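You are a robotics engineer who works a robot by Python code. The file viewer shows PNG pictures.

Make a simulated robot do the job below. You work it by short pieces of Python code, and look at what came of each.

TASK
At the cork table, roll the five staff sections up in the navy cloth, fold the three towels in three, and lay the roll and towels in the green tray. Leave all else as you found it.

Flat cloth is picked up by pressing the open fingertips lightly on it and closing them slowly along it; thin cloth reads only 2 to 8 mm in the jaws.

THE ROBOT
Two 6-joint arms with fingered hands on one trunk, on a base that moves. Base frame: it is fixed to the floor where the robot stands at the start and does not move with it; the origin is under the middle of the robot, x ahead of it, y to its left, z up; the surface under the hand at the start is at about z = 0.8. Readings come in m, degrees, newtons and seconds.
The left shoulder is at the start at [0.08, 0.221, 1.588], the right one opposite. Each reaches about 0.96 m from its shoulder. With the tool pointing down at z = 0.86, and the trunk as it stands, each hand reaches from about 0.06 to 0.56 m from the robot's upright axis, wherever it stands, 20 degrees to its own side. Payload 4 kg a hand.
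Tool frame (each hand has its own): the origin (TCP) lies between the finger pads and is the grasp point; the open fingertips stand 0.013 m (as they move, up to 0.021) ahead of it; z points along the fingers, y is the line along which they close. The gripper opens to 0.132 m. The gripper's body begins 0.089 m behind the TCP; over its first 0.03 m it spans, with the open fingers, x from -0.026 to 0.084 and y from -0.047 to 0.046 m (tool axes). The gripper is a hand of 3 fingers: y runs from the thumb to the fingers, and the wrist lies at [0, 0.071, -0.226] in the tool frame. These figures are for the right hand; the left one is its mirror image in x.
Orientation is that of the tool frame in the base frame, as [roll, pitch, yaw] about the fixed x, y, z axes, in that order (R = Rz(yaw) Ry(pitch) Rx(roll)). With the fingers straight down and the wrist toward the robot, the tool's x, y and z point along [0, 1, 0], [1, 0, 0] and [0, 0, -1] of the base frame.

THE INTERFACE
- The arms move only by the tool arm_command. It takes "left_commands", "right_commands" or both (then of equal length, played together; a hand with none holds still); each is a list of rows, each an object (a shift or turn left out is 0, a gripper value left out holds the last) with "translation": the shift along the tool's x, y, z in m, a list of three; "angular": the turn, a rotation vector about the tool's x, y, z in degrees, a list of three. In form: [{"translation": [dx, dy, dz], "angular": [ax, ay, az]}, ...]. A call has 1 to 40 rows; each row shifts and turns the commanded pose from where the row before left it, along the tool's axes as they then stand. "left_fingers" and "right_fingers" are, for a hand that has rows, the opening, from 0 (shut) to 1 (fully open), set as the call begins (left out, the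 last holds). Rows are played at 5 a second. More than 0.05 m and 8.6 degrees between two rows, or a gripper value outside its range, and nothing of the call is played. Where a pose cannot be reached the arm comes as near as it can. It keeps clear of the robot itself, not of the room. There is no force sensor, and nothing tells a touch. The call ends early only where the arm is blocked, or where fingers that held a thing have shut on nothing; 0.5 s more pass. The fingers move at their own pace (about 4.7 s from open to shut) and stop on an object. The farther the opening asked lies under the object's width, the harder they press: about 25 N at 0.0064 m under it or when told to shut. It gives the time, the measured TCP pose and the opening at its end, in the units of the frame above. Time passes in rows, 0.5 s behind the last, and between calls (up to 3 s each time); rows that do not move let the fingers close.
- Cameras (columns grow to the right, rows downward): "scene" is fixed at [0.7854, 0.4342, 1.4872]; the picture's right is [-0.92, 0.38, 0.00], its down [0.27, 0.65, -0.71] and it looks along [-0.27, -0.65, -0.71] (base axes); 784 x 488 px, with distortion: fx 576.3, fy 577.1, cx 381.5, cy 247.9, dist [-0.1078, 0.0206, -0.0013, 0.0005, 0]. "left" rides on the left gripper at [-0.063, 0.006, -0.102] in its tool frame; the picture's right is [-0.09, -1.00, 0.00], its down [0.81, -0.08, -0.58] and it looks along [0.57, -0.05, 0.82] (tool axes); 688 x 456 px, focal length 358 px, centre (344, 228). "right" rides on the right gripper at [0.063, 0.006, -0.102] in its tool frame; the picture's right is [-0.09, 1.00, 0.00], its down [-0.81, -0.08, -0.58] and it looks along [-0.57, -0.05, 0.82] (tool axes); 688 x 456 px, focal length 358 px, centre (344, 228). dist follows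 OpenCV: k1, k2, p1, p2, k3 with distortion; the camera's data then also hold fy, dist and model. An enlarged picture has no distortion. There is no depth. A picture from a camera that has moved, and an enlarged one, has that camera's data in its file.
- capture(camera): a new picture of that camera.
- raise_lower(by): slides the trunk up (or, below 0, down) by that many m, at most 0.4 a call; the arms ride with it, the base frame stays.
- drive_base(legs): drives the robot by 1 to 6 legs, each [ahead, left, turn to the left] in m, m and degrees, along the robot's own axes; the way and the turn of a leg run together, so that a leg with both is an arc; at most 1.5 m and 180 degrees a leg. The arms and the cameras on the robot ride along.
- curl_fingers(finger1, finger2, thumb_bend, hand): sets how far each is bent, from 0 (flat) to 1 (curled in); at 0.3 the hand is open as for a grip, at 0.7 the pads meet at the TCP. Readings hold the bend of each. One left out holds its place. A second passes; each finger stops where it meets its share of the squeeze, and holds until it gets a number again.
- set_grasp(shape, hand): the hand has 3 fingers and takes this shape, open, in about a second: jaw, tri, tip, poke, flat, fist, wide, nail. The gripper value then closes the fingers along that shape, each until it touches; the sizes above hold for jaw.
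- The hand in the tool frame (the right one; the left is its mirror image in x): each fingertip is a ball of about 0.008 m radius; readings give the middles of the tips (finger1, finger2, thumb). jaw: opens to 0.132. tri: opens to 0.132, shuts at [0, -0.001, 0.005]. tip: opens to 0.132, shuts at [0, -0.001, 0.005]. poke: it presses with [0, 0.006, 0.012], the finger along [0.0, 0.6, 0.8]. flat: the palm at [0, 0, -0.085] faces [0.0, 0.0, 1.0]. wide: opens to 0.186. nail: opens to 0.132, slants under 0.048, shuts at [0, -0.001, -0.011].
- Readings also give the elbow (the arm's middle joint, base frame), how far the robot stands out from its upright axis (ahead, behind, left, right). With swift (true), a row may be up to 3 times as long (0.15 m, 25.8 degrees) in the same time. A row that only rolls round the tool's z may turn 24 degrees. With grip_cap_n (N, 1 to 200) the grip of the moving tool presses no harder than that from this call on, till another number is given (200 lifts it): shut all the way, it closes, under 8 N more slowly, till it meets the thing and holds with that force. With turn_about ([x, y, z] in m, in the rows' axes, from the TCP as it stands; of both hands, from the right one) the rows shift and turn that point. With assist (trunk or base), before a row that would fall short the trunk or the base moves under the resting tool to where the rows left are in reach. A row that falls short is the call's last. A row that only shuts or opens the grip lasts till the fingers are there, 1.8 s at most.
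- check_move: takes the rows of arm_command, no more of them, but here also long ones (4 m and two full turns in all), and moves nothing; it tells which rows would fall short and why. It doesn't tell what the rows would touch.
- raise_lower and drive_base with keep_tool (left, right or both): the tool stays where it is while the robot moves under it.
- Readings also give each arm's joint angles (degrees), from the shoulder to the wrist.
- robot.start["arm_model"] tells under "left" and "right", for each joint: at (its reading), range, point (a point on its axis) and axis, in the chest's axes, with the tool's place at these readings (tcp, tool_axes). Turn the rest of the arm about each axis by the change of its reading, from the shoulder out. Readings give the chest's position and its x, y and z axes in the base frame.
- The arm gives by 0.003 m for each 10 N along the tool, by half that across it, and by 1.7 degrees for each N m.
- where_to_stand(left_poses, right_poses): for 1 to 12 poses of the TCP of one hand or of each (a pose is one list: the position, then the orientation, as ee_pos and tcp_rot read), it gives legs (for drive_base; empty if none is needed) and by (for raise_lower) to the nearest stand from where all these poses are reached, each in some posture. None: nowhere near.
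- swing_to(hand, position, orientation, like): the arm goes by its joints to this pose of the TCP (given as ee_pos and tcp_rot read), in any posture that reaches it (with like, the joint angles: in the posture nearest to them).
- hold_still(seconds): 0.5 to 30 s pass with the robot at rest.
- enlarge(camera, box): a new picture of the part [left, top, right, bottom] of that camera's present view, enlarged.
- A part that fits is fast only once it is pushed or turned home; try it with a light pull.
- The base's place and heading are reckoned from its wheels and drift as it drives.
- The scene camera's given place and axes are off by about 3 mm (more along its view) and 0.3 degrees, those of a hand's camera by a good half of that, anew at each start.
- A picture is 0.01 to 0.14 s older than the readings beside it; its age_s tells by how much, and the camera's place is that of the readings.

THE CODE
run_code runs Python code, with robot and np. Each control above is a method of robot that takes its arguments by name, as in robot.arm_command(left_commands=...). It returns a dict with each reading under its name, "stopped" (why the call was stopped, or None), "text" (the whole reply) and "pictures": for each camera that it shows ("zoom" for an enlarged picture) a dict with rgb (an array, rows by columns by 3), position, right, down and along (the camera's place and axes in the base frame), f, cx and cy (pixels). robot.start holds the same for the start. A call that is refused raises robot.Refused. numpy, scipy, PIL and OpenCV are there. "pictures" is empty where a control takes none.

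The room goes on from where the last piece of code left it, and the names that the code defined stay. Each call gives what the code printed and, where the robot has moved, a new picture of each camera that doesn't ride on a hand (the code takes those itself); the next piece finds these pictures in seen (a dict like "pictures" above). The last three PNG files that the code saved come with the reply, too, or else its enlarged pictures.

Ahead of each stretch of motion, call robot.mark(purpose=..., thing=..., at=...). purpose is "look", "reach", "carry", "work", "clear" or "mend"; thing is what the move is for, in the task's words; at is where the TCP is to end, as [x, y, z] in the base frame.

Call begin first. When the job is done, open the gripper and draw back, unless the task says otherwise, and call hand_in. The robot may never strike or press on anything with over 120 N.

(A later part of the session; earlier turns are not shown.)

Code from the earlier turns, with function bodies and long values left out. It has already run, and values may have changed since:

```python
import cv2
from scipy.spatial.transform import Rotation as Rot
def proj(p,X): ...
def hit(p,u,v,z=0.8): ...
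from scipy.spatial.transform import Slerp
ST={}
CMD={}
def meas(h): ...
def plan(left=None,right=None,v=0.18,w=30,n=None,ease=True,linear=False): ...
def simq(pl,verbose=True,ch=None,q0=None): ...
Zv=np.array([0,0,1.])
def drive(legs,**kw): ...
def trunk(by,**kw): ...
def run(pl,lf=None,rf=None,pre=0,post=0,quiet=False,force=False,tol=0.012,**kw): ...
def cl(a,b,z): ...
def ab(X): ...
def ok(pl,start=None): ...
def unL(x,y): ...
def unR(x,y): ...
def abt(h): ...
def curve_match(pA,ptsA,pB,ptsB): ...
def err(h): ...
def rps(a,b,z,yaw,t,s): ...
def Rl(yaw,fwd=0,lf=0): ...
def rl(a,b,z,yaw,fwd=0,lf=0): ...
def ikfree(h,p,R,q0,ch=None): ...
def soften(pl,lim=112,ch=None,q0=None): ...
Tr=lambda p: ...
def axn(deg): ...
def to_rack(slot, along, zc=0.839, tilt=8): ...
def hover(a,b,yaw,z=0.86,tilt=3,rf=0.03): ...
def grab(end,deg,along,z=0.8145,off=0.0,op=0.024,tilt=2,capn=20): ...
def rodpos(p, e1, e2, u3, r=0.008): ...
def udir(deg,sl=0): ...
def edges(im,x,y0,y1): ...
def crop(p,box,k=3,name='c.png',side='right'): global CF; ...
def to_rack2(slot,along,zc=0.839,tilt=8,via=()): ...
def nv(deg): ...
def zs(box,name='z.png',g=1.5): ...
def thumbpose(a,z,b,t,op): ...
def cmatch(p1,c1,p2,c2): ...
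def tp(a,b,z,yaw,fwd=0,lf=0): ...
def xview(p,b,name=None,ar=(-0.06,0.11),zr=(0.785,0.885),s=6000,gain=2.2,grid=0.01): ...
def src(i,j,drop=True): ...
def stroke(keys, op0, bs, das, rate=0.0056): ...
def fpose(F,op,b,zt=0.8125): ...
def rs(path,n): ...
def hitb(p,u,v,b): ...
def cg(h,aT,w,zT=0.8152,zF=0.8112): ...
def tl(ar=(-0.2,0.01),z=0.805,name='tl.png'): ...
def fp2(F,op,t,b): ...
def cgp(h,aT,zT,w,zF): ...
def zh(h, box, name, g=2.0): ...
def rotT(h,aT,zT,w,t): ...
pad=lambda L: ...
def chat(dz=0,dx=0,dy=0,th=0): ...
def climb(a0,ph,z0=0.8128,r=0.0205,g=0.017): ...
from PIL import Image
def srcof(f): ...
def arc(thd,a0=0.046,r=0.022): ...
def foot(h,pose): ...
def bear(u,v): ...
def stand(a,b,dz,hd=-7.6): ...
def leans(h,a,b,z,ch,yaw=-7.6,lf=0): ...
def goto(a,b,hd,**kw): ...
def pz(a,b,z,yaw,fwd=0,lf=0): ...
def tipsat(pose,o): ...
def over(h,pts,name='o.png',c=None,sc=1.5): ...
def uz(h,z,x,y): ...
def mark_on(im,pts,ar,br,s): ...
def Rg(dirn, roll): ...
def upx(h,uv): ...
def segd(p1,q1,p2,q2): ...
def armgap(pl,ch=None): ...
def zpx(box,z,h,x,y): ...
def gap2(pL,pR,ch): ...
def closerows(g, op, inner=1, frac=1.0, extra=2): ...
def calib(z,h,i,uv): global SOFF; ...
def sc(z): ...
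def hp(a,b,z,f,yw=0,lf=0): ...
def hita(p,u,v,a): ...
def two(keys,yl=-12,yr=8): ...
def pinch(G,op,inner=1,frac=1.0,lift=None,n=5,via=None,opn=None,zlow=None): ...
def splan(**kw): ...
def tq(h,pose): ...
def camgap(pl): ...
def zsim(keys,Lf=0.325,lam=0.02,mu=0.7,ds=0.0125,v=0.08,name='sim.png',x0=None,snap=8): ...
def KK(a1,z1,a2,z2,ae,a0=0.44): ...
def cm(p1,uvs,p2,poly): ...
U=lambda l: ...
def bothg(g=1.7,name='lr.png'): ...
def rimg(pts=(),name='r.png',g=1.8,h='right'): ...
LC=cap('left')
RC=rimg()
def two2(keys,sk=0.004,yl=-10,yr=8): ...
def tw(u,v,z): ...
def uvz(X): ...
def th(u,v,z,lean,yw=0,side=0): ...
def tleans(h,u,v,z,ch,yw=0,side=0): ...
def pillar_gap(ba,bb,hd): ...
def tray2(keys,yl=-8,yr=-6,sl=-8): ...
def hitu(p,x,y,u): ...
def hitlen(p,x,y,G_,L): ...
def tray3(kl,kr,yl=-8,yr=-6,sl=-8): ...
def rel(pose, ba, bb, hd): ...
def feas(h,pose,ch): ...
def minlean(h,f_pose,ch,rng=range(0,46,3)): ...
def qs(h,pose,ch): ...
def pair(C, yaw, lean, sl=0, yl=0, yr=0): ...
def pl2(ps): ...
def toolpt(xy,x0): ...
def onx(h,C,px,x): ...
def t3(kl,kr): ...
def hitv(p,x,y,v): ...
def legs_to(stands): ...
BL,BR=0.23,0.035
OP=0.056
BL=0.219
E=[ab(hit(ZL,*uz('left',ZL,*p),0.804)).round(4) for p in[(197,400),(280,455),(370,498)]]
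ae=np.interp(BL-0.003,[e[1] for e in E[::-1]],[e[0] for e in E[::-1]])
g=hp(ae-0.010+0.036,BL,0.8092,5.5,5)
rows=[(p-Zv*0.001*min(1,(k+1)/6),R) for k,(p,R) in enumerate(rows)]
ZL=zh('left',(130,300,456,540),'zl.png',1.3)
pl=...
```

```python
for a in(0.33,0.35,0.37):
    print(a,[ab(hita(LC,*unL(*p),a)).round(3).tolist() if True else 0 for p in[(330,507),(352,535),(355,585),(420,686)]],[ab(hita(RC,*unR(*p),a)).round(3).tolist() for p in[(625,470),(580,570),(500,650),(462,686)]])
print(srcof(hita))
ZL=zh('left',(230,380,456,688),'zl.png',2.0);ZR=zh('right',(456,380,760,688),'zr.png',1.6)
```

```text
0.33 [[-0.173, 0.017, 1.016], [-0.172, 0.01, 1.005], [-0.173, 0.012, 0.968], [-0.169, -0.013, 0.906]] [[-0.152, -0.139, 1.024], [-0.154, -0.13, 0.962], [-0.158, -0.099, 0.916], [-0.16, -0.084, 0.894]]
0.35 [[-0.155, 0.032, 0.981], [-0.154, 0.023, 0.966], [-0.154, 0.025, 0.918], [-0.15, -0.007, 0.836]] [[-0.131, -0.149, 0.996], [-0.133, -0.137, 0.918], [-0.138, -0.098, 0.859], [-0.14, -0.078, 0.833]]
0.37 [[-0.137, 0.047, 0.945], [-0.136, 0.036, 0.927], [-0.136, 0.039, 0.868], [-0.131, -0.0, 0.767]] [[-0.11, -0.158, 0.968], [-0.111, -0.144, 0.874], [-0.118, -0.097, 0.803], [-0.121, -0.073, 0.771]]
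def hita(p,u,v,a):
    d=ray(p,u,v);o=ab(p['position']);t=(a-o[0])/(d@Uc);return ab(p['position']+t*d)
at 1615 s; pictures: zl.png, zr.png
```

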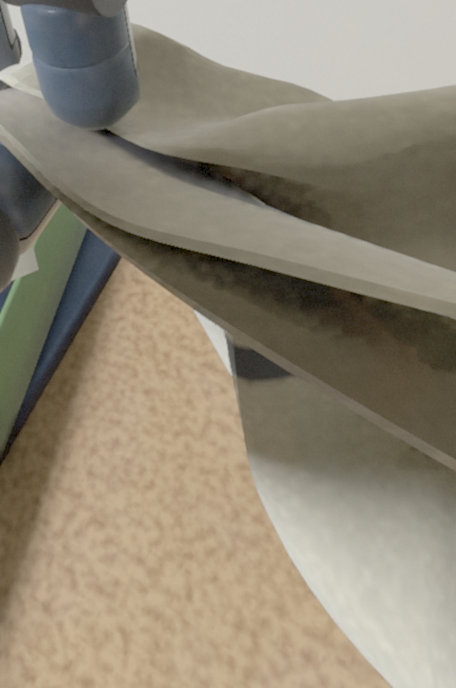

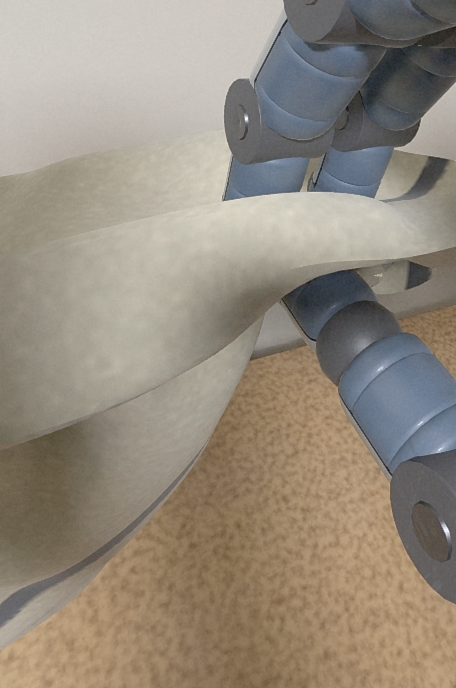

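```python
L=legs_to([(-0.318,-0.11,4),(-0.303,-0.108,59)]);print(np.round(L,3),ST['stands out'])
drive(L);print(ab(np.r_[ST['robot x, y, heading'][:2],0]).round(3))
trunk(-0.055)
for h in('left','right'): print(h,uvz(meas(h)[0]).round(3))
print(ST['left_fingertips'],ST['right_fingertips'])
bothg(1.4,'lr.png')
```

```text
[[-0.106  0.005  0.1  ]
 [ 0.013 -0.008 55.   ]] [0.62, 0.29, 0.29, 0.32]
t 1619.8 stopped None base [0.1841, 0.093, 59.0] chest z 1.4495
  left [0.326 0.719 1.072] [123.3, 0.1, 142.4] w 0.0141 q [-0.5, 6.5, 0.0, 120.4, 1.9, -110.1, -5.1] err [0. 0. 0.]
  right [0.47  0.588 1.072] [122.9, 0.0, 142.5] w 0.0114 q [-36.4, 12.1, 0.0, 112.7, -12.4, -111.5, 36.9] err [0. 0. 0.]
[-0.304 -0.107  0.   ]
t 1621.0 stopped None base [0.1841, 0.093, 58.9] chest z 1.3944
  left [0.327 0.719 1.018] [123.3, 0.1, 142.4] w 0.0141 q [-0.6, 6.5, 0.0, 120.5, 1.8, -110.2, -5.0] err [0. 0. 0.]
  right [0.47  0.588 1.018] [122.9, -0.1, 142.6] w 0.0114 q [-36.4, 12.2, 0.0, 112.8, -12.5, -111.6, 36.8] err [0. 0. 0.]
left [-0.219  0.346  1.018]
right [-0.09   0.203  1.018]
[[-0.0118, -0.0125, -0.0012], [0.0119, -0.011, -0.0006], [-0.0004, -0.0268, 0.0017]] [[0.0124, -0.0057, 0.0026], [-0.0128, -0.0049, 0.0021], [-0.0001, -0.0245, 0.0019]]
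at 1621 s; pictures: scene, lr.png
```

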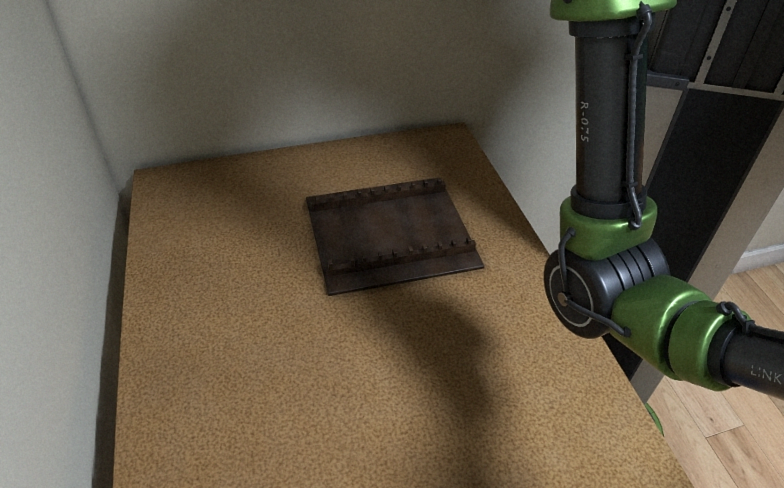

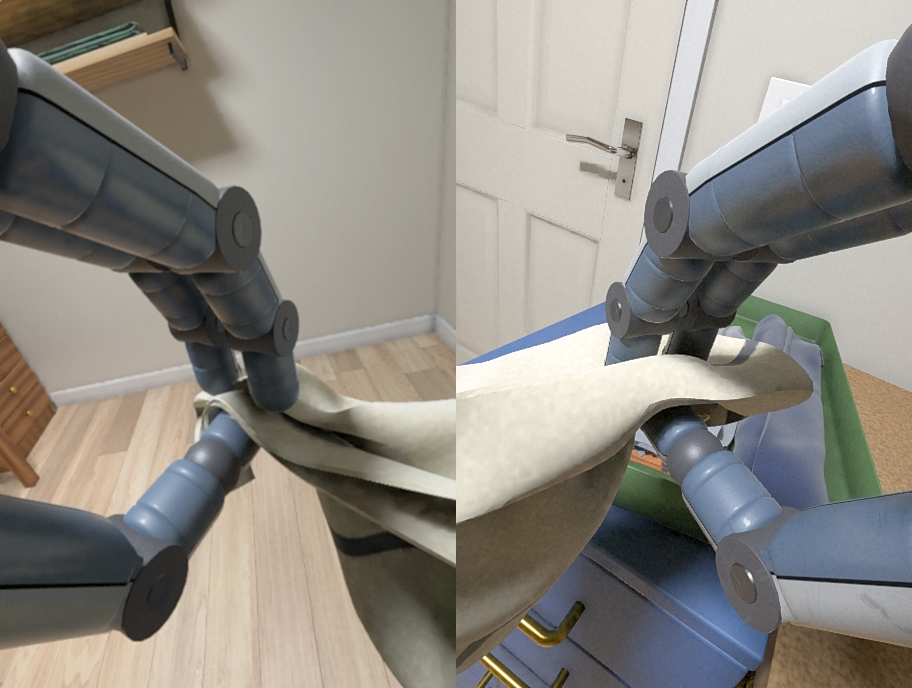

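```python
for p in[(632,461),(680,483),(829,324),(850,390),(882,494),(752,295),(790,308)]:
    print('R rim',p,uvz(hit(RC,*unR(*p),0.854)).round(3))
ZR=zh('right',(600,270,912,560),'zr.png',1.3)
UL,UR=0.097,0.289
print(tleans('right',UR,0.235,1.02,None,-5,0),tleans('left',UL,0.245,1.02,None,-5,-5))
```

```text
R rim (632, 461) [0.    0.217 0.854]
R rim (680, 483) [-0.003  0.176  0.854]
R rim (829, 324) [0.451 0.004 0.854]
R rim (850, 390) [0.234 0.002 0.854]
R rim (882, 494) [0.066 0.002 0.854]
R rim (752, 295) [0.469 0.152 0.854]
R rim (790, 308) [0.467 0.077 0.854]
(32, 80) (16, 80)
at 1622 s; pictures: zr.png
```

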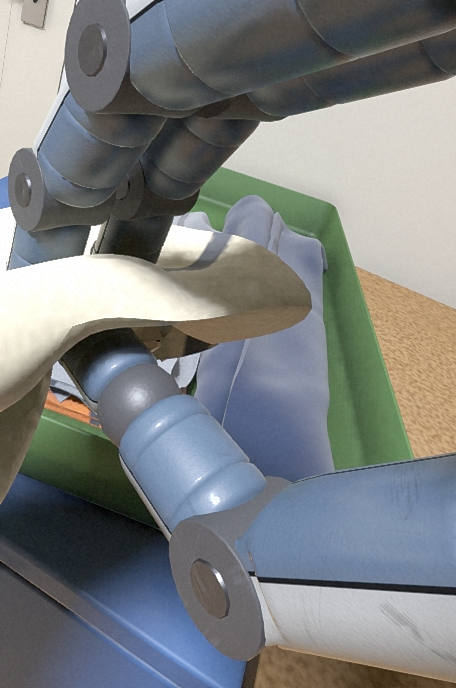

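```python
def t3(kl,kr): return dict(left=[th(UL,v,z,f,-3,-3) for v,z,f in kl],right=[th(UR,v,z,f,-3,0) for v,z,f in kr])
K=t3([(0.24,1.025,38)],[(0.235,1.025,38)])
mid={}
Cm=(CMD['left'][0]+CMD['right'][0]+K['left'][0][0]+K['right'][0][0])/4
d0=CMD['left'][0]-CMD['right'][0];d1=K['left'][0][0]-K['right'][0][0];dm=(d0+d1);dm*=np.linalg.norm(d1)/np.linalg.norm(dm)
for h,s in(('left',1),('right',-1)):
    Rm=Slerp([0,1],Rot.from_matrix([CMD[h][1],K[h][0][1]]))(0.5).as_matrix()
    mid[h]=(Cm+s*dm/2+Zv*0.005,Rm)
pl=splan(left=[mid['left']]+K['left'],right=[mid['right']]+K['right'],v=0.14,w=24)
print(ok(pl),armgap(pl),camgap(pl),np.round([np.linalg.norm(a[0]-b[0]) for a,b in zip(pl['left'],pl['right'])],3))
assert ok(pl)=='OK' and armgap(pl)>0.12 and camgap(pl).min()>0.058
robot.mark(purpose='carry',thing='the folded white towel, into the green tray',at=list(map(float,tw(0.19,0.16,0.86))))
run(pl)
trunk(-0.035)
print(ST['left_fingertips'],ST['right_fingertips'])
bothg(1.5,'lr.png')
```

```text
OK 0.148 [0.069 0.069 0.07  0.07  0.071 0.072 0.072 0.073 0.073 0.073 0.073 0.072 0.07  0.071 0.071 0.072 0.072] [0.193 0.193 0.193 0.193 0.193 0.193 0.192 0.192 0.192 0.192 0.192 0.192 0.192 0.192 0.192 0.192 0.192]
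t 1626.7 stopped None base [0.1841, 0.093, 58.9] chest z 1.3946
  left [0.652 0.641 1.028] [141.9, 2.3, -179.3] w 0.0137 q [-34.2, 53.4, 0.0, 51.3, 2.6, -103.1, 66.6] err [ 0.3  0.3 -1.1]
  right [0.844 0.655 1.028] [141.9, 0.1, -177.7] w 0.0114 q [8.4, 55.6, 0.0, 47.2, -1.4, -103.9, -42.1] err [ 0.   0.1 -0.5]
t 1628.0 stopped None base [0.1841, 0.093, 58.9] chest z 1.3599
  left [0.652 0.641 0.993] [141.9, 2.3, -179.3] w 0.0137 q [-34.2, 53.4, 0.0, 51.3, 2.6, -103.1, 66.6] err [0. 0. 0.]
  right [0.843 0.655 0.994] [141.9, 0.1, -177.6] w 0.0114 q [8.4, 55.6, 0.0, 47.2, -1.4, -103.9, -42.1] err [0. 0. 0.]
[[-0.0118, -0.0125, -0.0012], [0.0119, -0.011, -0.0006], [-0.0004, -0.0268, 0.0017]] [[0.0124, -0.0057, 0.0026], [-0.0118, -0.0057, 0.0015], [-0.0001, -0.0245, 0.0019]]
at 1628 s; pictures: scene, lr.png
```

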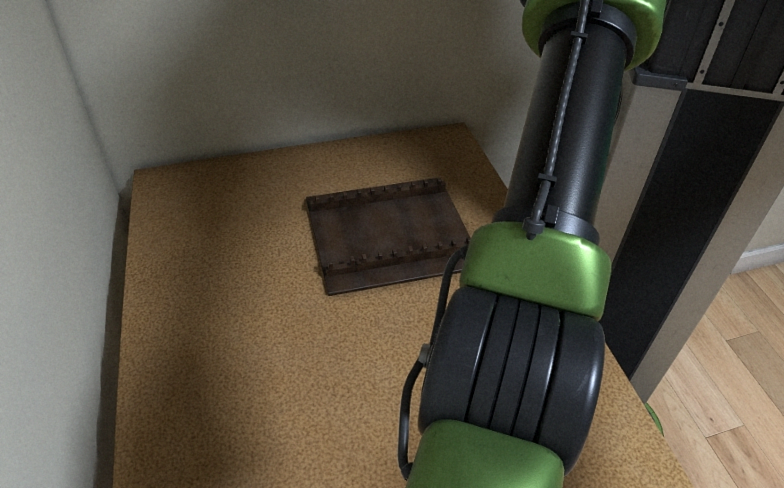

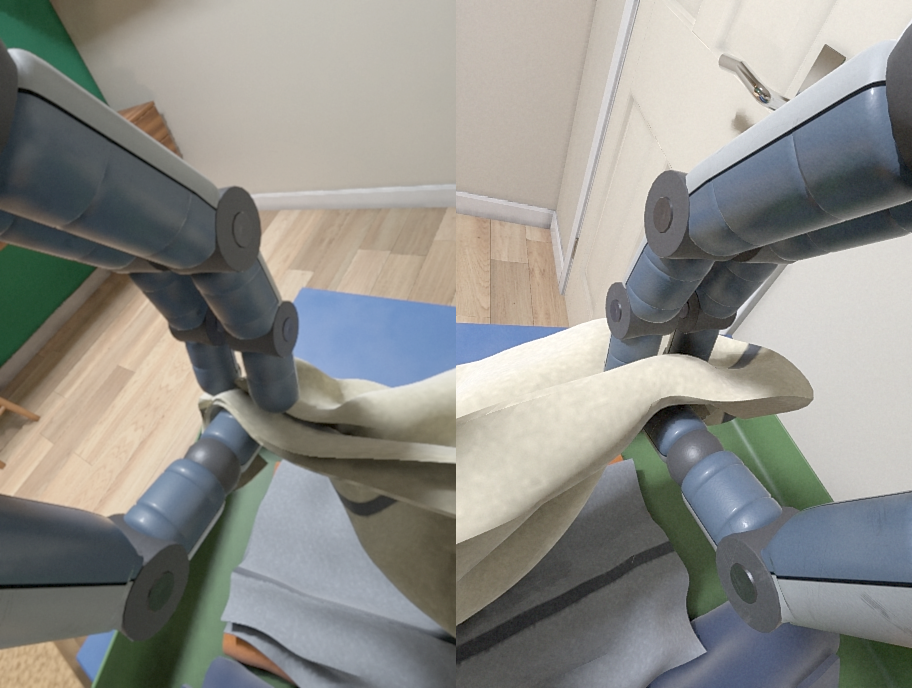

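```python
print(uvz(LC['position']),uvz(RC['position']))
def hitz(C,px,z): return uvz(hit(C,*px,z)).round(3).tolist()
for z in(0.95,0.92,0.89,0.86):
    print(z,[hitz(LC,unL(*p),z) for p in[(330,480),(355,505),(365,550),(410,595),(455,630)]],[hitz(RC,unR(*p),z) for p in[(610,462),(560,540),(500,595),(458,625)]])
ZL=zh('left',(230,400,456,688),'zl.png',1.9);ZR=zh('right',(456,380,700,688),'zr.png',1.2)
```

```text
[0.15  0.174 1.08 ] [0.223 0.177 1.077]
0.95 [[0.121, 0.212, 0.95], [0.13, 0.206, 0.95], [0.135, 0.194, 0.95], [0.148, 0.186, 0.95], [0.158, 0.182, 0.95]] [[0.274, 0.212, 0.95], [0.25, 0.194, 0.95], [0.232, 0.188, 0.95], [0.222, 0.186, 0.95]]
0.92 [[0.114, 0.221, 0.92], [0.126, 0.213, 0.92], [0.132, 0.198, 0.92], [0.147, 0.189, 0.92], [0.16, 0.184, 0.92]] [[0.286, 0.22, 0.92], [0.257, 0.198, 0.92], [0.234, 0.191, 0.92], [0.222, 0.189, 0.92]]
0.89 [[0.107, 0.23, 0.89], [0.121, 0.221, 0.89], [0.128, 0.203, 0.89], [0.147, 0.192, 0.89], [0.162, 0.186, 0.89]] [[0.299, 0.228, 0.89], [0.263, 0.203, 0.89], [0.236, 0.193, 0.89], [0.222, 0.191, 0.89]]
0.86 [[0.101, 0.238, 0.86], [0.116, 0.228, 0.86], [0.124, 0.208, 0.86], [0.146, 0.195, 0.86], [0.164, 0.188, 0.86]] [[0.311, 0.236, 0.86], [0.27, 0.207, 0.86], [0.239, 0.196, 0.86], [0.222, 0.193, 0.86]]
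at 1628 s; pictures: zl.png, zr.png
```

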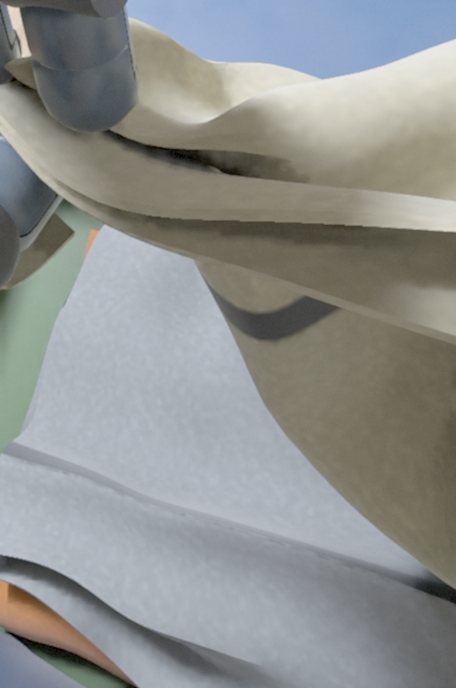

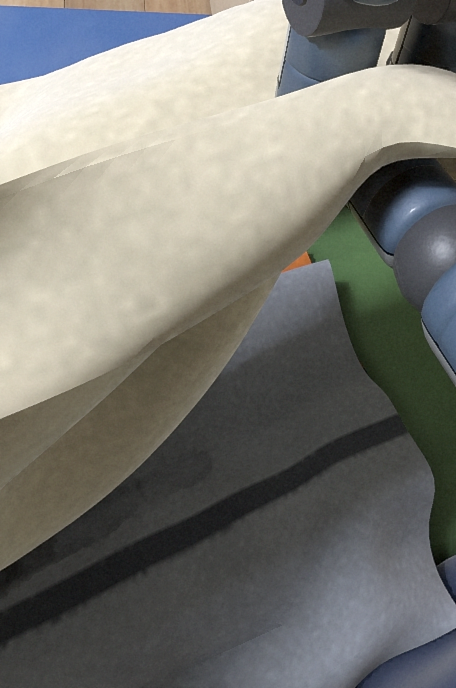

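```python
K=t3([(0.275,0.99,41)],[(0.272,0.99,43)])
pl=plan(**K,n=4)
print(ok(pl),armgap(pl),camgap(pl));simq(pl)
run(pl)
trunk(-0.04)
bothg(1.5,'lr.png')
```

```text
OK 0.149 [0.071 0.072 0.072 0.072]
left n 4 maxerr 0.0000@3 qmin [ -34.   55.    0.   44.    0. -101.   64.] qmax [-32.  56.   0.  48.   2. -98.  66.] maxstep 2.0 end elbow/wrist [[0.33, 0.43, 1.18], [0.64, 0.58, 1.21]]
right n 4 maxerr 0.0001@3 qmin [   7.   57.    0.   35.   -1. -101.  -42.] qmax [  8.  61.   0.  43.   2. -93. -41.] maxstep 4.0 end elbow/wrist [[0.63, 0.32, 1.21], [0.85, 0.59, 1.21]]
t 1629.8 stopped None base [0.1841, 0.093, 58.9] chest z 1.3599
  left [0.649 0.675 0.994] [139.2, 2.2, -179.3] w 0.0137 q [-32.3, 55.1, 0.0, 47.4, 0.1, -99.9, 64.1] err [-0.1 -0.4 -0.3]
  right [0.841 0.693 0.993] [137.1, -0.1, -177.1] w 0.0114 q [7.3, 59.9, 0.0, 37.4, 1.9, -94.9, -41.1] err [ 0.9  0.8 -0.4]
t 1631.2 stopped None base [0.1841, 0.093, 58.9] chest z 1.3198
  left [0.648 0.676 0.954] [139.2, 2.2, -179.3] w 0.0137 q [-32.3, 55.2, 0.0, 47.2, 0.1, -99.8, 64.1] err [0. 0. 0.]
  right [0.841 0.692 0.953] [137.1, 0.0, -177.1] w 0.0114 q [7.3, 59.7, 0.0, 37.6, 1.9, -95.0, -41.0] err [0. 0. 0.]
at 1631 s; pictures: scene, lr.png
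```

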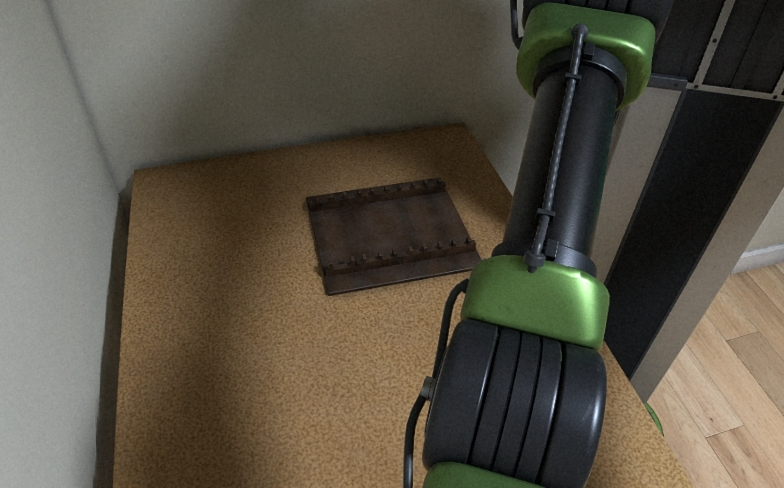

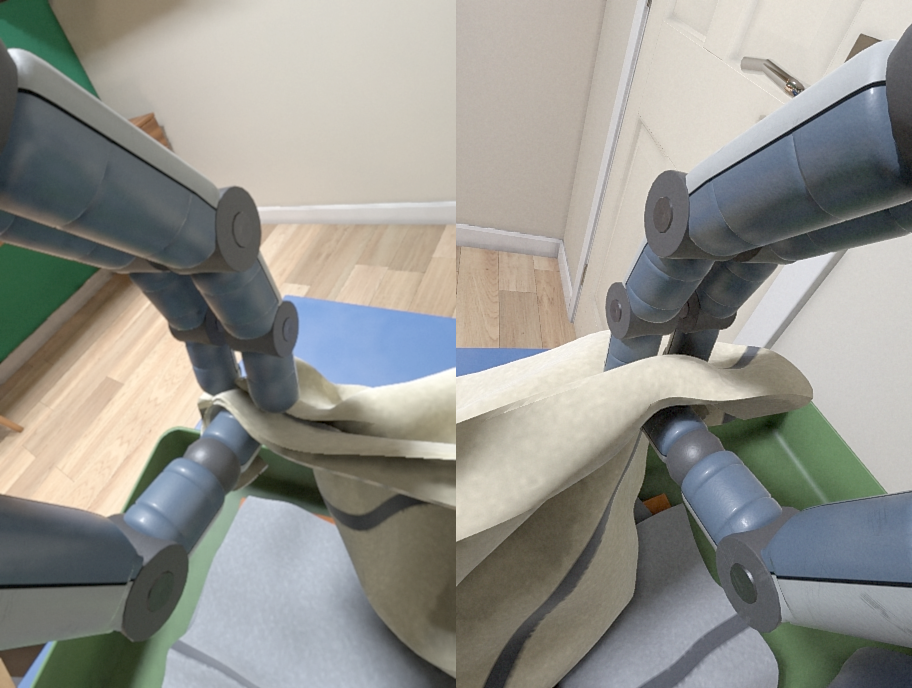

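```python
print(uvz(LC['position']),uvz(RC['position']))
for z in(0.92,0.89,0.86,0.83):
    print(z,[hitz(LC,unL(*p),z) for p in[(315,470),(340,520),(365,590),(400,635),(455,672)]],[hitz(RC,unR(*p),z) for p in[(635,450),(640,510),(635,595),(545,686),(580,560),(492,686)]])
ZL=zh('left',(230,400,456,688),'zl.png',1.9);ZR=zh('right',(456,380,700,688),'zr.png',1.5)
```

```text
[0.15  0.204 1.037] [0.223 0.207 1.032]
0.92 [[0.118, 0.247, 0.92], [0.129, 0.234, 0.92], [0.138, 0.219, 0.92], [0.147, 0.212, 0.92], [0.158, 0.21, 0.92]] [[0.28, 0.249, 0.92], [0.273, 0.23, 0.92], [0.262, 0.211, 0.92], [0.236, 0.206, 0.92], [0.251, 0.225, 0.92], [0.227, 0.211, 0.92]]
0.89 [[0.11, 0.258, 0.89], [0.123, 0.241, 0.89], [0.135, 0.223, 0.89], [0.146, 0.214, 0.89], [0.16, 0.211, 0.89]] [[0.295, 0.261, 0.89], [0.286, 0.237, 0.89], [0.272, 0.212, 0.89], [0.24, 0.205, 0.89], [0.259, 0.23, 0.89], [0.228, 0.212, 0.89]]
0.86 [[0.102, 0.269, 0.86], [0.118, 0.249, 0.86], [0.132, 0.226, 0.86], [0.145, 0.217, 0.86], [0.162, 0.213, 0.86]] [[0.311, 0.272, 0.86], [0.299, 0.243, 0.86], [0.282, 0.213, 0.86], [0.243, 0.205, 0.86], [0.267, 0.235, 0.86], [0.229, 0.213, 0.86]]
0.83 [[0.094, 0.28, 0.83], [0.112, 0.257, 0.83], [0.128, 0.23, 0.83], [0.144, 0.219, 0.83], [0.164, 0.214, 0.83]] [[0.326, 0.283, 0.83], [0.312, 0.249, 0.83], [0.293, 0.215, 0.83], [0.247, 0.204, 0.83], [0.274, 0.24, 0.83], [0.23, 0.214, 0.83]]
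at 1631 s; pictures: zl.png, zr.png
```

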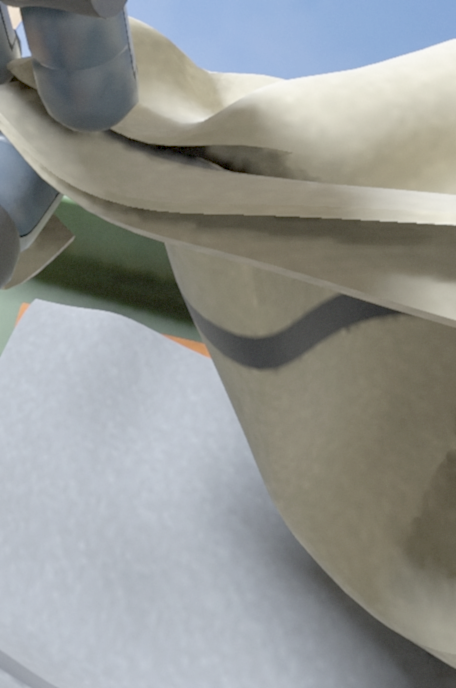

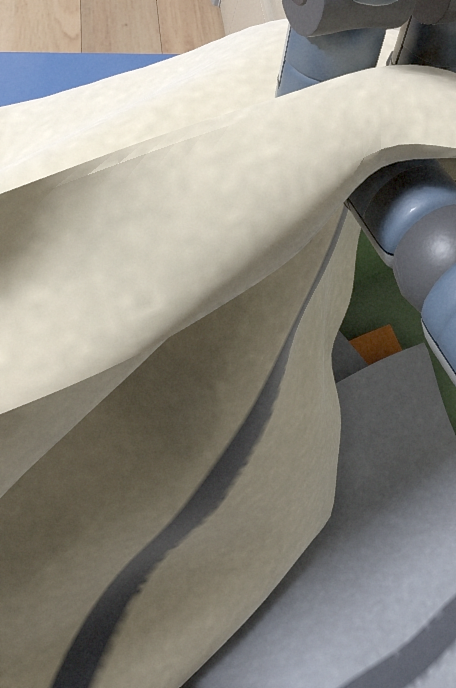

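```python
UL,UR=0.093,0.293
print(tleans('right',UR,0.312,0.968,None,-3,0),tleans('left',UL,0.31,0.968,None,-3,-3))
K=t3([(0.285,0.968,43),(0.308,0.968,47),(0.31,0.953,47)],[(0.283,0.968,46),(0.31,0.968,53),(0.312,0.953,53)])
pl=plan(**K,v=0.06,w=15)
print(ok(pl),armgap(pl),camgap(pl));simq(pl)
assert ok(pl)=='OK'
run(pl)
print(ST['left_fingertips'],ST['right_fingertips'])
bothg(1.6,'lr.png')
```

```text
(52, 80) (28, 80)
OK 0.156 [0.074 0.077 0.08  0.081 0.08  0.08  0.08  0.08 ]
left n 8 maxerr 0.0002@4 qmin [ -32.   56.    0.   43.   -5. -100.   62.] qmax [-31.  56.   0.  48.  -0. -94.  64.] maxstep 2.0 end elbow/wrist [[0.33, 0.43, 1.14], [0.63, 0.59, 1.16]]
right n 8 maxerr 0.0002@5 qmin [  7.  61.   0.  26.   2. -93. -42.] qmax [  8.  64.   0.  35.   9. -80. -41.] maxstep 4.0 end elbow/wrist [[0.63, 0.33, 1.19], [0.85, 0.59, 1.15]]
t 1633.3 stopped None base [0.1841, 0.093, 58.9] chest z 1.3198
  left [0.642 0.71  0.957] [132.9, 2.2, -179.0] w 0.0135 q [-31.2, 55.1, 0.0, 46.0, -5.5, -95.7, 62.6] err [1.  0.5 0.7]
  right [0.84  0.732 0.955] [127.0, -0.3, -177.0] w 0.0114 q [7.2, 61.6, 0.0, 30.7, 8.7, -82.5, -41.6] err [-0.6  0.8 -1.1]
[[-0.012, -0.0123, 0.0003], [0.0119, -0.011, -0.0006], [-0.0004, -0.0268, 0.0017]] [[0.0124, -0.0057, 0.0026], [-0.0118, -0.0057, 0.0015], [-0.0001, -0.0245, 0.0019]]
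at 1633 s; pictures: scene, lr.png
```

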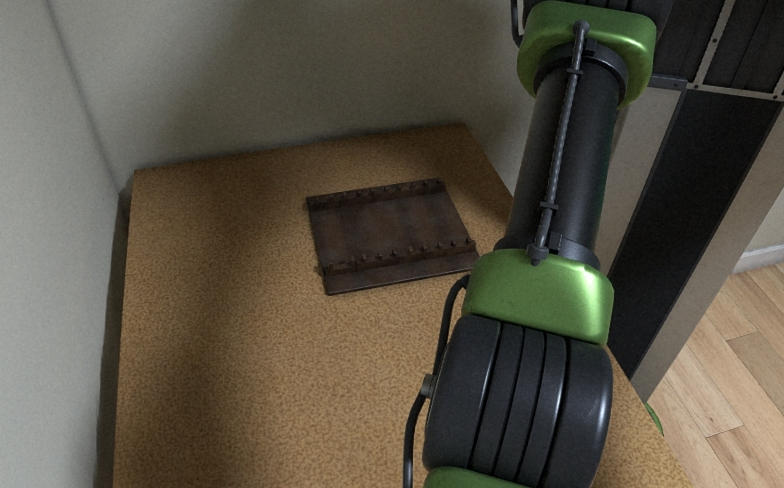

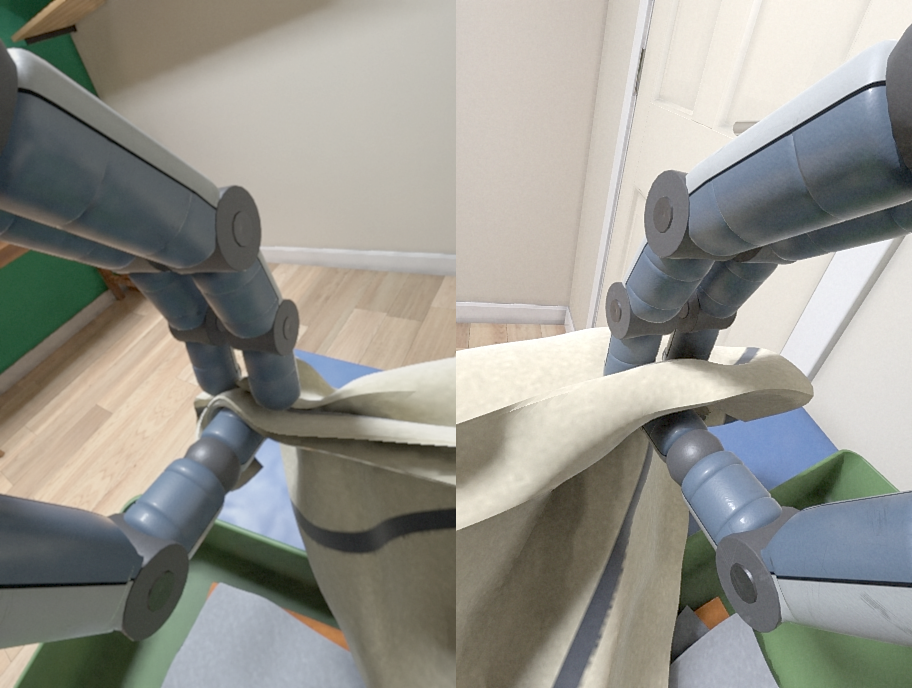

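```python
print(uvz(LC['position']),uvz(RC['position']))
for z in(0.93,0.90,0.87,0.84):
    print(z,[hitz(LC,unL(*p),z) for p in[(283,450),(297,515),(345,542),(455,518),(330,610),(367,686)]],[hitz(RC,unR(*p),z) for p in[(645,450),(612,580),(567,686),(688,520),(668,686)]])
ZL=zh('left',(180,350,456,688),'zl.png',2.0);ZR=zh('right',(456,350,760,688),'zr.png',1.6)
ZL2=zh('left',(180,360,320,500),'zl2.png',2.0)
```

```text
[0.147 0.231 1.034] [0.226 0.233 1.021]
0.93 [[0.107, 0.286, 0.93], [0.117, 0.267, 0.93], [0.131, 0.265, 0.93], [0.154, 0.278, 0.93], [0.13, 0.249, 0.93], [0.14, 0.239, 0.93]] [[0.28, 0.287, 0.93], [0.255, 0.258, 0.93], [0.241, 0.246, 0.93], [0.28, 0.262, 0.93], [0.257, 0.236, 0.93]]
0.9 [[0.095, 0.302, 0.9], [0.108, 0.278, 0.9], [0.126, 0.274, 0.9], [0.157, 0.292, 0.9], [0.125, 0.254, 0.9], [0.138, 0.241, 0.9]] [[0.298, 0.304, 0.9], [0.265, 0.266, 0.9], [0.245, 0.251, 0.9], [0.298, 0.271, 0.9], [0.267, 0.237, 0.9]]
0.87 [[0.083, 0.318, 0.87], [0.099, 0.288, 0.87], [0.121, 0.284, 0.87], [0.159, 0.306, 0.87], [0.12, 0.259, 0.87], [0.136, 0.244, 0.87]] [[0.315, 0.322, 0.87], [0.274, 0.275, 0.87], [0.25, 0.255, 0.87], [0.315, 0.281, 0.87], [0.277, 0.238, 0.87]]
0.84 [[0.071, 0.334, 0.84], [0.09, 0.299, 0.84], [0.116, 0.293, 0.84], [0.161, 0.319, 0.84], [0.115, 0.264, 0.84], [0.133, 0.246, 0.84]] [[0.333, 0.339, 0.84], [0.284, 0.283, 0.84], [0.255, 0.259, 0.84], [0.333, 0.29, 0.84], [0.288, 0.239, 0.84]]
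at 1633 s; pictures: zl.png, zr.png, zl2.png
```

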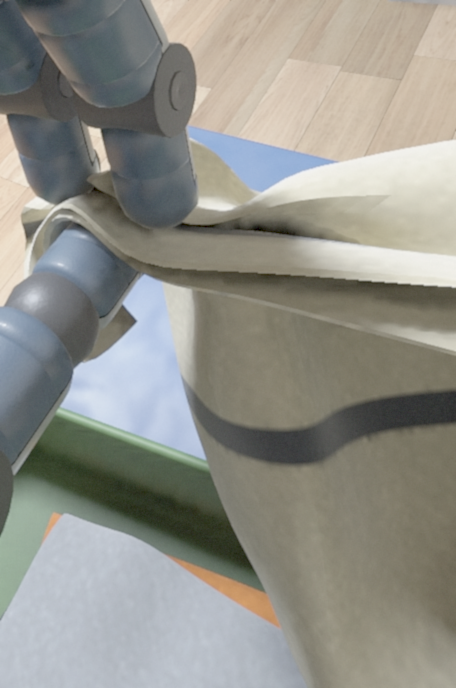

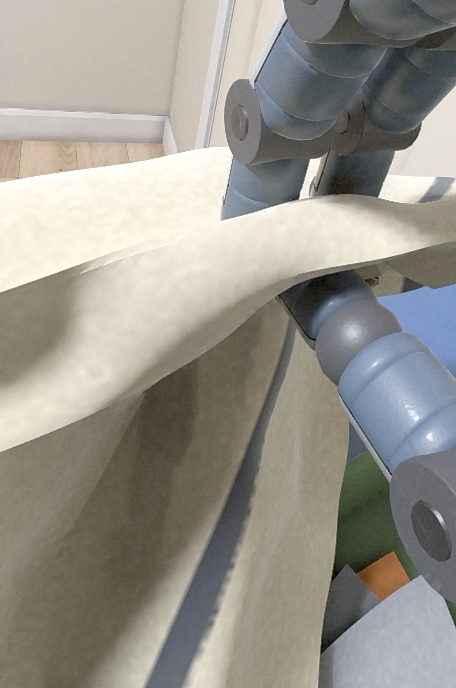

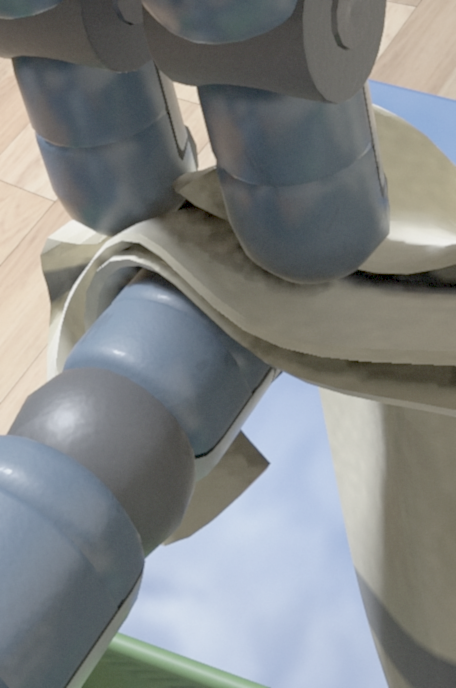

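```python
robot.mark(purpose='mend',thing='the white towel (came unfolded at its left end)',at=list(map(float,cl(0.2,-0.05,0.85))))
K=t3([(0.25,0.985,42)],[(0.25,0.985,44)])
pl=plan(**K,v=0.1,w=20);print(ok(pl));run(pl,quiet=True)
trunk(0.09)
bothg(1.6,'lr0.png')
trunk(0.10)
bothg(1.6,'lr.png')
print(ST['left_fingertips'],ST['right_fingertips'])
```

```text
OK
t 1637.0 stopped None base [0.1841, 0.093, 58.9] chest z 1.4097
  left [0.648 0.65  1.078] [137.5, 2.3, -178.8] w 0.0135 q [-34.8, 53.1, 0.0, 56.6, -1.6, -106.4, 66.6] err [0. 0. 0.]
  right [0.846 0.67  1.077] [135.7, -0.1, -177.1] w 0.0114 q [9.1, 55.5, 0.0, 51.5, 3.1, -103.7, -42.3] err [0. 0. 0.]
t 1639.7 stopped None base [0.1841, 0.093, 58.9] chest z 1.5094
  left [0.648 0.651 1.178] [137.5, 2.3, -178.8] w 0.0135 q [-34.7, 53.0, 0.0, 56.8, -1.6, -106.5, 66.5] err [0. 0. 0.]
  right [0.846 0.67  1.178] [135.7, -0.1, -177.1] w 0.0114 q [9.1, 55.5, 0.0, 51.7, 3.1, -103.8, -42.3] err [0. 0. 0.]
[[-0.012, -0.0123, 0.0003], [0.0119, -0.011, -0.0006], [-0.0004, -0.0268, 0.0017]] [[0.0124, -0.0057, 0.0026], [-0.0118, -0.0057, 0.0015], [-0.0001, -0.0245, 0.0019]]
at 1640 s; pictures: scene, lr0.png, lr.png
```

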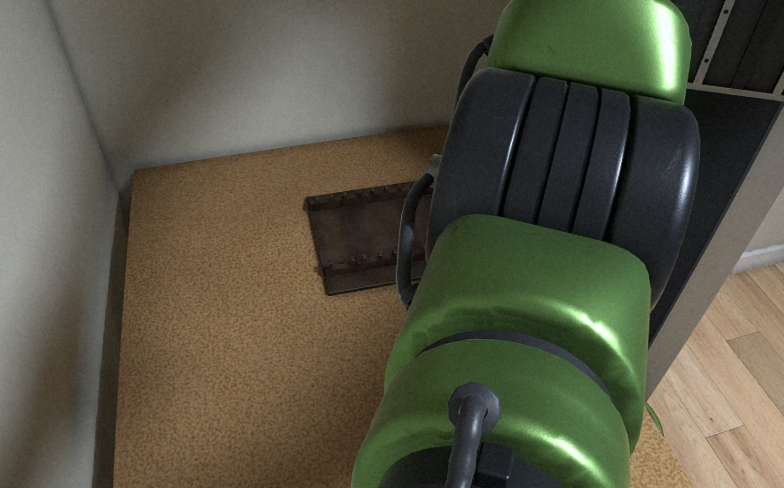

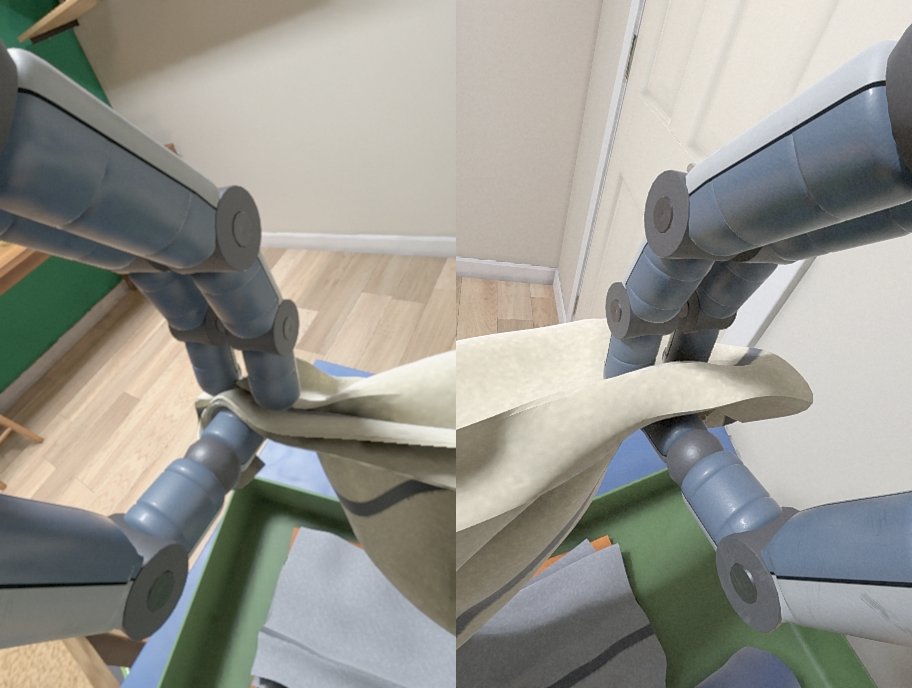

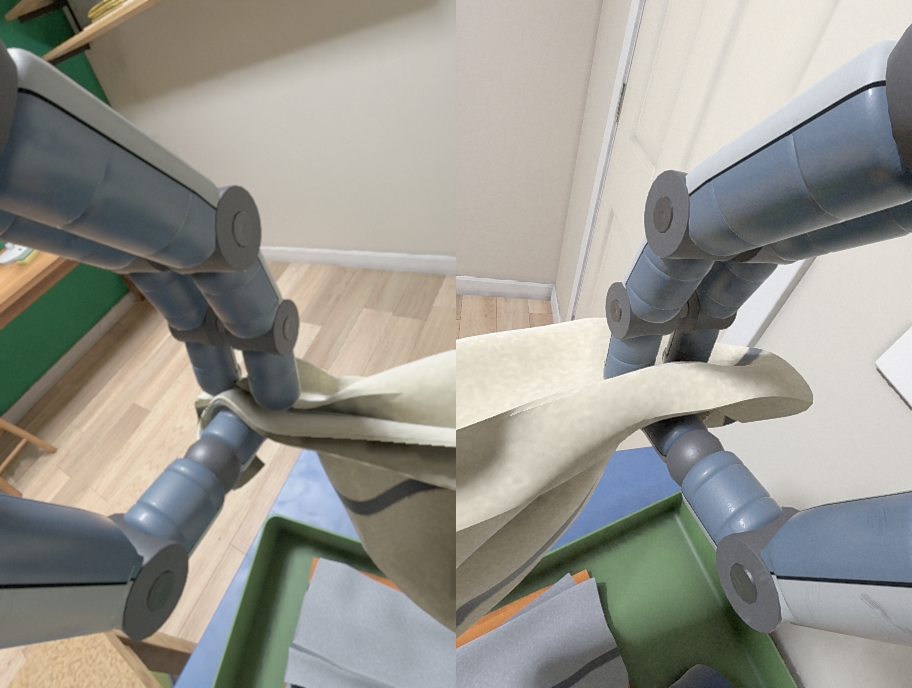

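```python
SB=(-0.37,-0.086,-5);BL,BR=0.04,-0.16
tg={h:rel(hp(0.27,b,1.175,56,2.5),*SB) for h,b in(('left',BL),('right',BR))}
mid={}
Cm=(CMD['left'][0]+CMD['right'][0]+tg['left'][0]+tg['right'][0])/4
d0=CMD['left'][0]-CMD['right'][0];d1=tg['left'][0]-tg['right'][0];dm=(d0+d1);dm*=np.linalg.norm(d1)/np.linalg.norm(dm)
for h,s in(('left',1),('right',-1)):
    mid[h]=(Cm+s*dm/2,Slerp([0,1],Rot.from_matrix([CMD[h][1],tg[h][1]]))(0.5).as_matrix())
pl=splan(left=[mid['left'],tg['left']],right=[mid['right'],tg['right']],v=0.15,w=26)
print(ok(pl),armgap(pl),camgap(pl).min())
assert ok(pl)=='OK' and armgap(pl)>0.12 and camgap(pl).min()>0.058
run(pl);print(ST['stands out'])
goto(*SB)
Z=zs((130,120,520,488),'z.png',1.3)
bothg(1.4,'lr.png')
```

```text
OK 0.158 0.077
t 1643.1 stopped None base [0.1841, 0.093, 58.9] chest z 1.5095
  left [0.43  0.692 1.179] [120.0, 1.2, 148.4] w 0.0135 q [-16.4, 14.5, 0.0, 117.0, -4.5, -111.7, 13.6] err [-2.2  0.4  1. ]
  right [0.597 0.582 1.179] [119.4, -1.0, 149.3] w 0.0112 q [-16.8, 13.0, 0.0, 118.8, -5.3, -111.5, 13.8] err [-1.7  0.8  0.7]
[0.64, 0.29, 0.31, 0.31]
leg [ -0.045   0.058 -63.9  ]
t 1646.6 stopped None base [0.1216, 0.1259, -2.9] chest z 1.5095
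  left [0.764 0.19  1.179] [120.0, 1.2, 86.6] w 0.0135 q [-16.4, 14.4, 0.0, 117.1, -4.6, -111.7, 13.6] err [0. 0. 0.]
  right [ 0.746 -0.01   1.179] [119.4, -1.0, 87.6] w 0.011 q [-16.8, 12.9, 0.0, 118.8, -5.2, -111.4, 13.8] err [0. 0. 0.]
took 3.5 [-0.37  -0.083  0.   ]
at 1647 s; pictures: scene, z.png, lr.png
```

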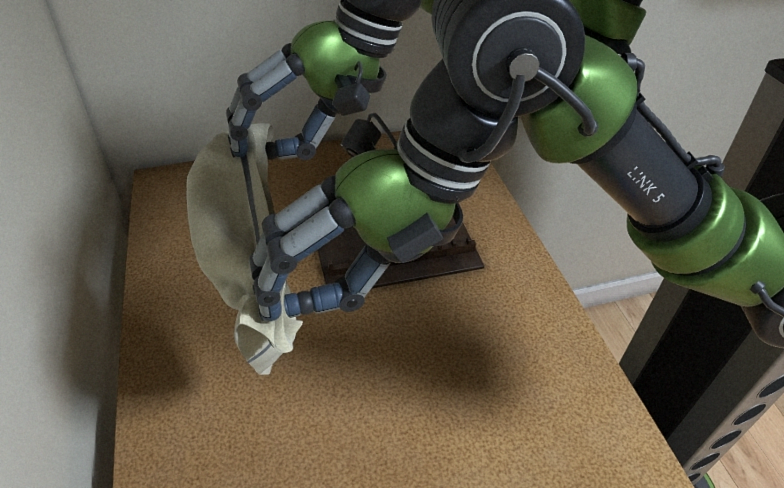

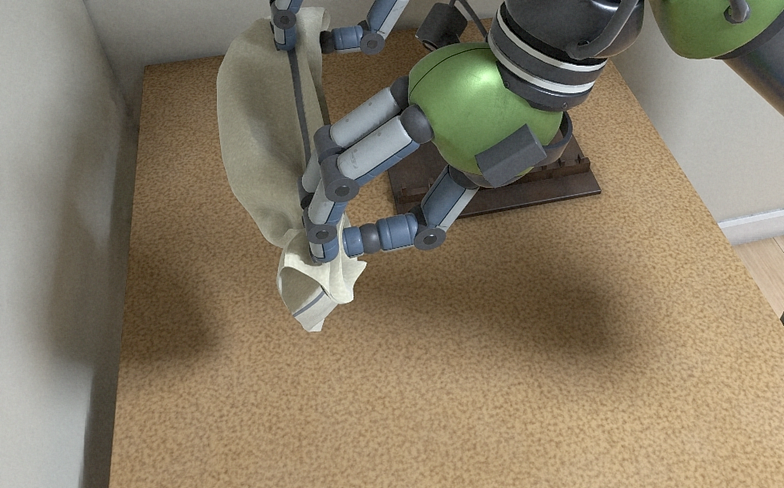

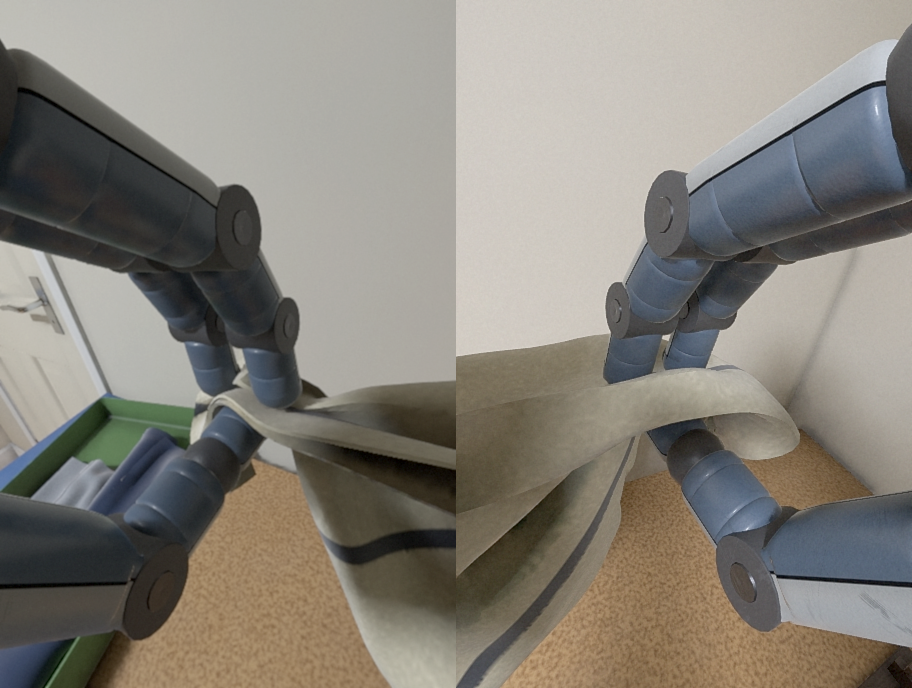

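```python
Z=zs((170,230,350,400),'z.png',1.3)
im=np.ascontiguousarray(np.array(Image.open('z.png')))
for b,col in((0.06,(255,0,0)),(-0.03,(0,255,0)),(-0.1,(0,0,255))):
    for z in np.arange(1.17,0.85,-0.05):
        u,v=proj(Z,cl(0.265,b,z));cv2.circle(im,(int(u),int(v)),3,col,-1)
Image.fromarray(im).save('z2.png')
print(abt('left'),abt('right'),ab(Z['position']))
```

```text
[[0.2538, 0.0533, 1.1691], [0.2514, 0.0771, 1.169], [0.2472, 0.0644, 1.155]] [[0.2649, -0.1221, 1.1728], [0.2661, -0.1463, 1.1729], [0.2567, -0.135, 1.1576]] [0.247 0.311 1.487]
at 1647 s; pictures: z.png, z2.png
```

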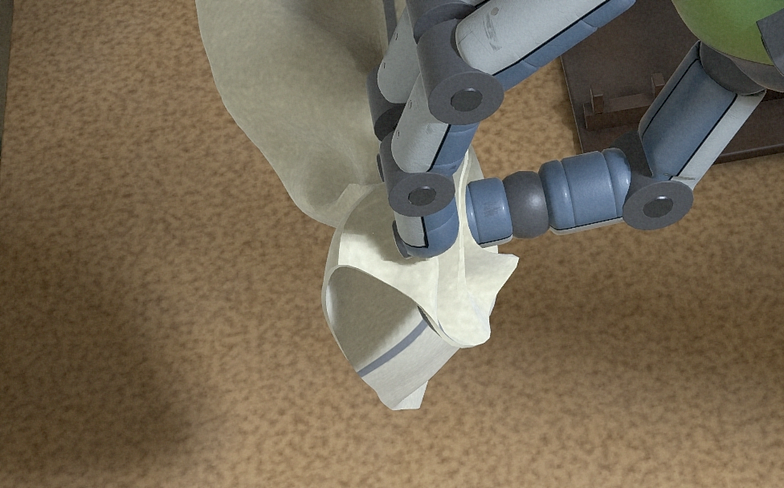

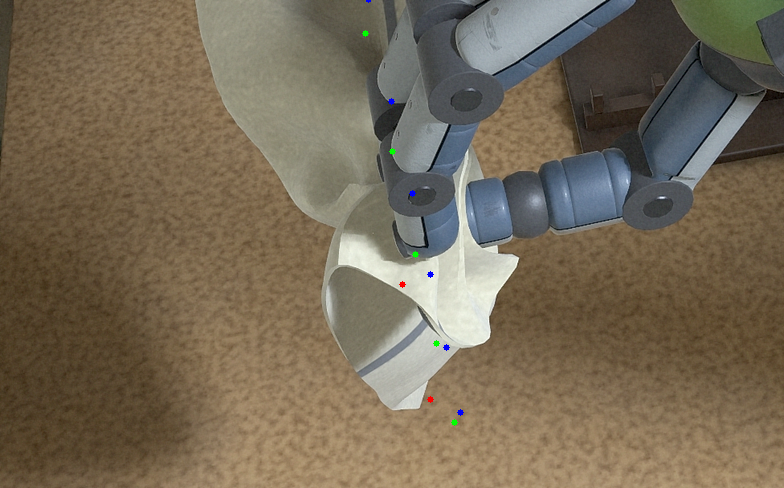

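```python
trunk(-0.035)
BL,BR=0.06,-0.14
def t2(keys,yw=3): return dict(left=[hp(a,BL,z,f,yw) for a,z,f in keys],right=[hp(a,BR,z,f,yw) for a,z,f in keys])
K=t2([(0.35,1.10,50),(0.37,1.04,44),(0.33,0.975,38),(0.255,0.90,29),(0.20,0.85,19),(0.165,0.828,14)])
pl=splan(**K,v=0.11,w=22)
print(ok(pl),armgap(pl),camgap(pl).min(),len(pl['left']),[ab(t).round(3) for h in pl for t in tipsat(pl[h][-1],0.02)])
assert ok(pl)=='OK' and armgap(pl)>0.12 and camgap(pl).min()>0.058
run(pl)
Z=zs((130,250,450,488),'z.png',1.3)
bothg(1.2,'lr.png')
```

```text
t 1648.2 stopped None base [0.1216, 0.126, -2.9] chest z 1.4744
  left [0.764 0.19  1.143] [120.1, 1.2, 86.7] w 0.0135 q [-16.5, 14.4, 0.0, 117.1, -4.7, -111.7, 13.8] err [0. 0. 0.]
  right [ 0.746 -0.009  1.143] [119.4, -0.9, 87.5] w 0.011 q [-16.9, 13.0, 0.0, 118.8, -5.4, -111.6, 14.0] err [0. 0. 0.]
OK 0.2 0.074 25 [array([0.182, 0.073, 0.832]), array([0.183, 0.049, 0.832]), array([0.147, 0.059, 0.825]), array([ 0.182, -0.127,  0.832]), array([ 0.183, -0.151,  0.832]), array([ 0.147, -0.141,  0.825])]
t 1654.1 stopped None base [0.1216, 0.1259, -2.9] chest z 1.4748
  left [0.67  0.197 0.832] [165.8, 0.0, 85.6] w 0.0137 q [-14.1, 17.7, 0.0, 68.7, 5.8, -111.4, 13.4] err [ 0.7  0.5 -0.8]
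  right [ 0.644 -0.001  0.834] [165.7, 0.0, 85.2] w 0.0106 q [-15.1, 14.9, 0.0, 72.9, 7.9, -112.1, 18.5] err [0.6 0.6 0.7]
at 1654 s; pictures: scene, z.png, lr.png
```

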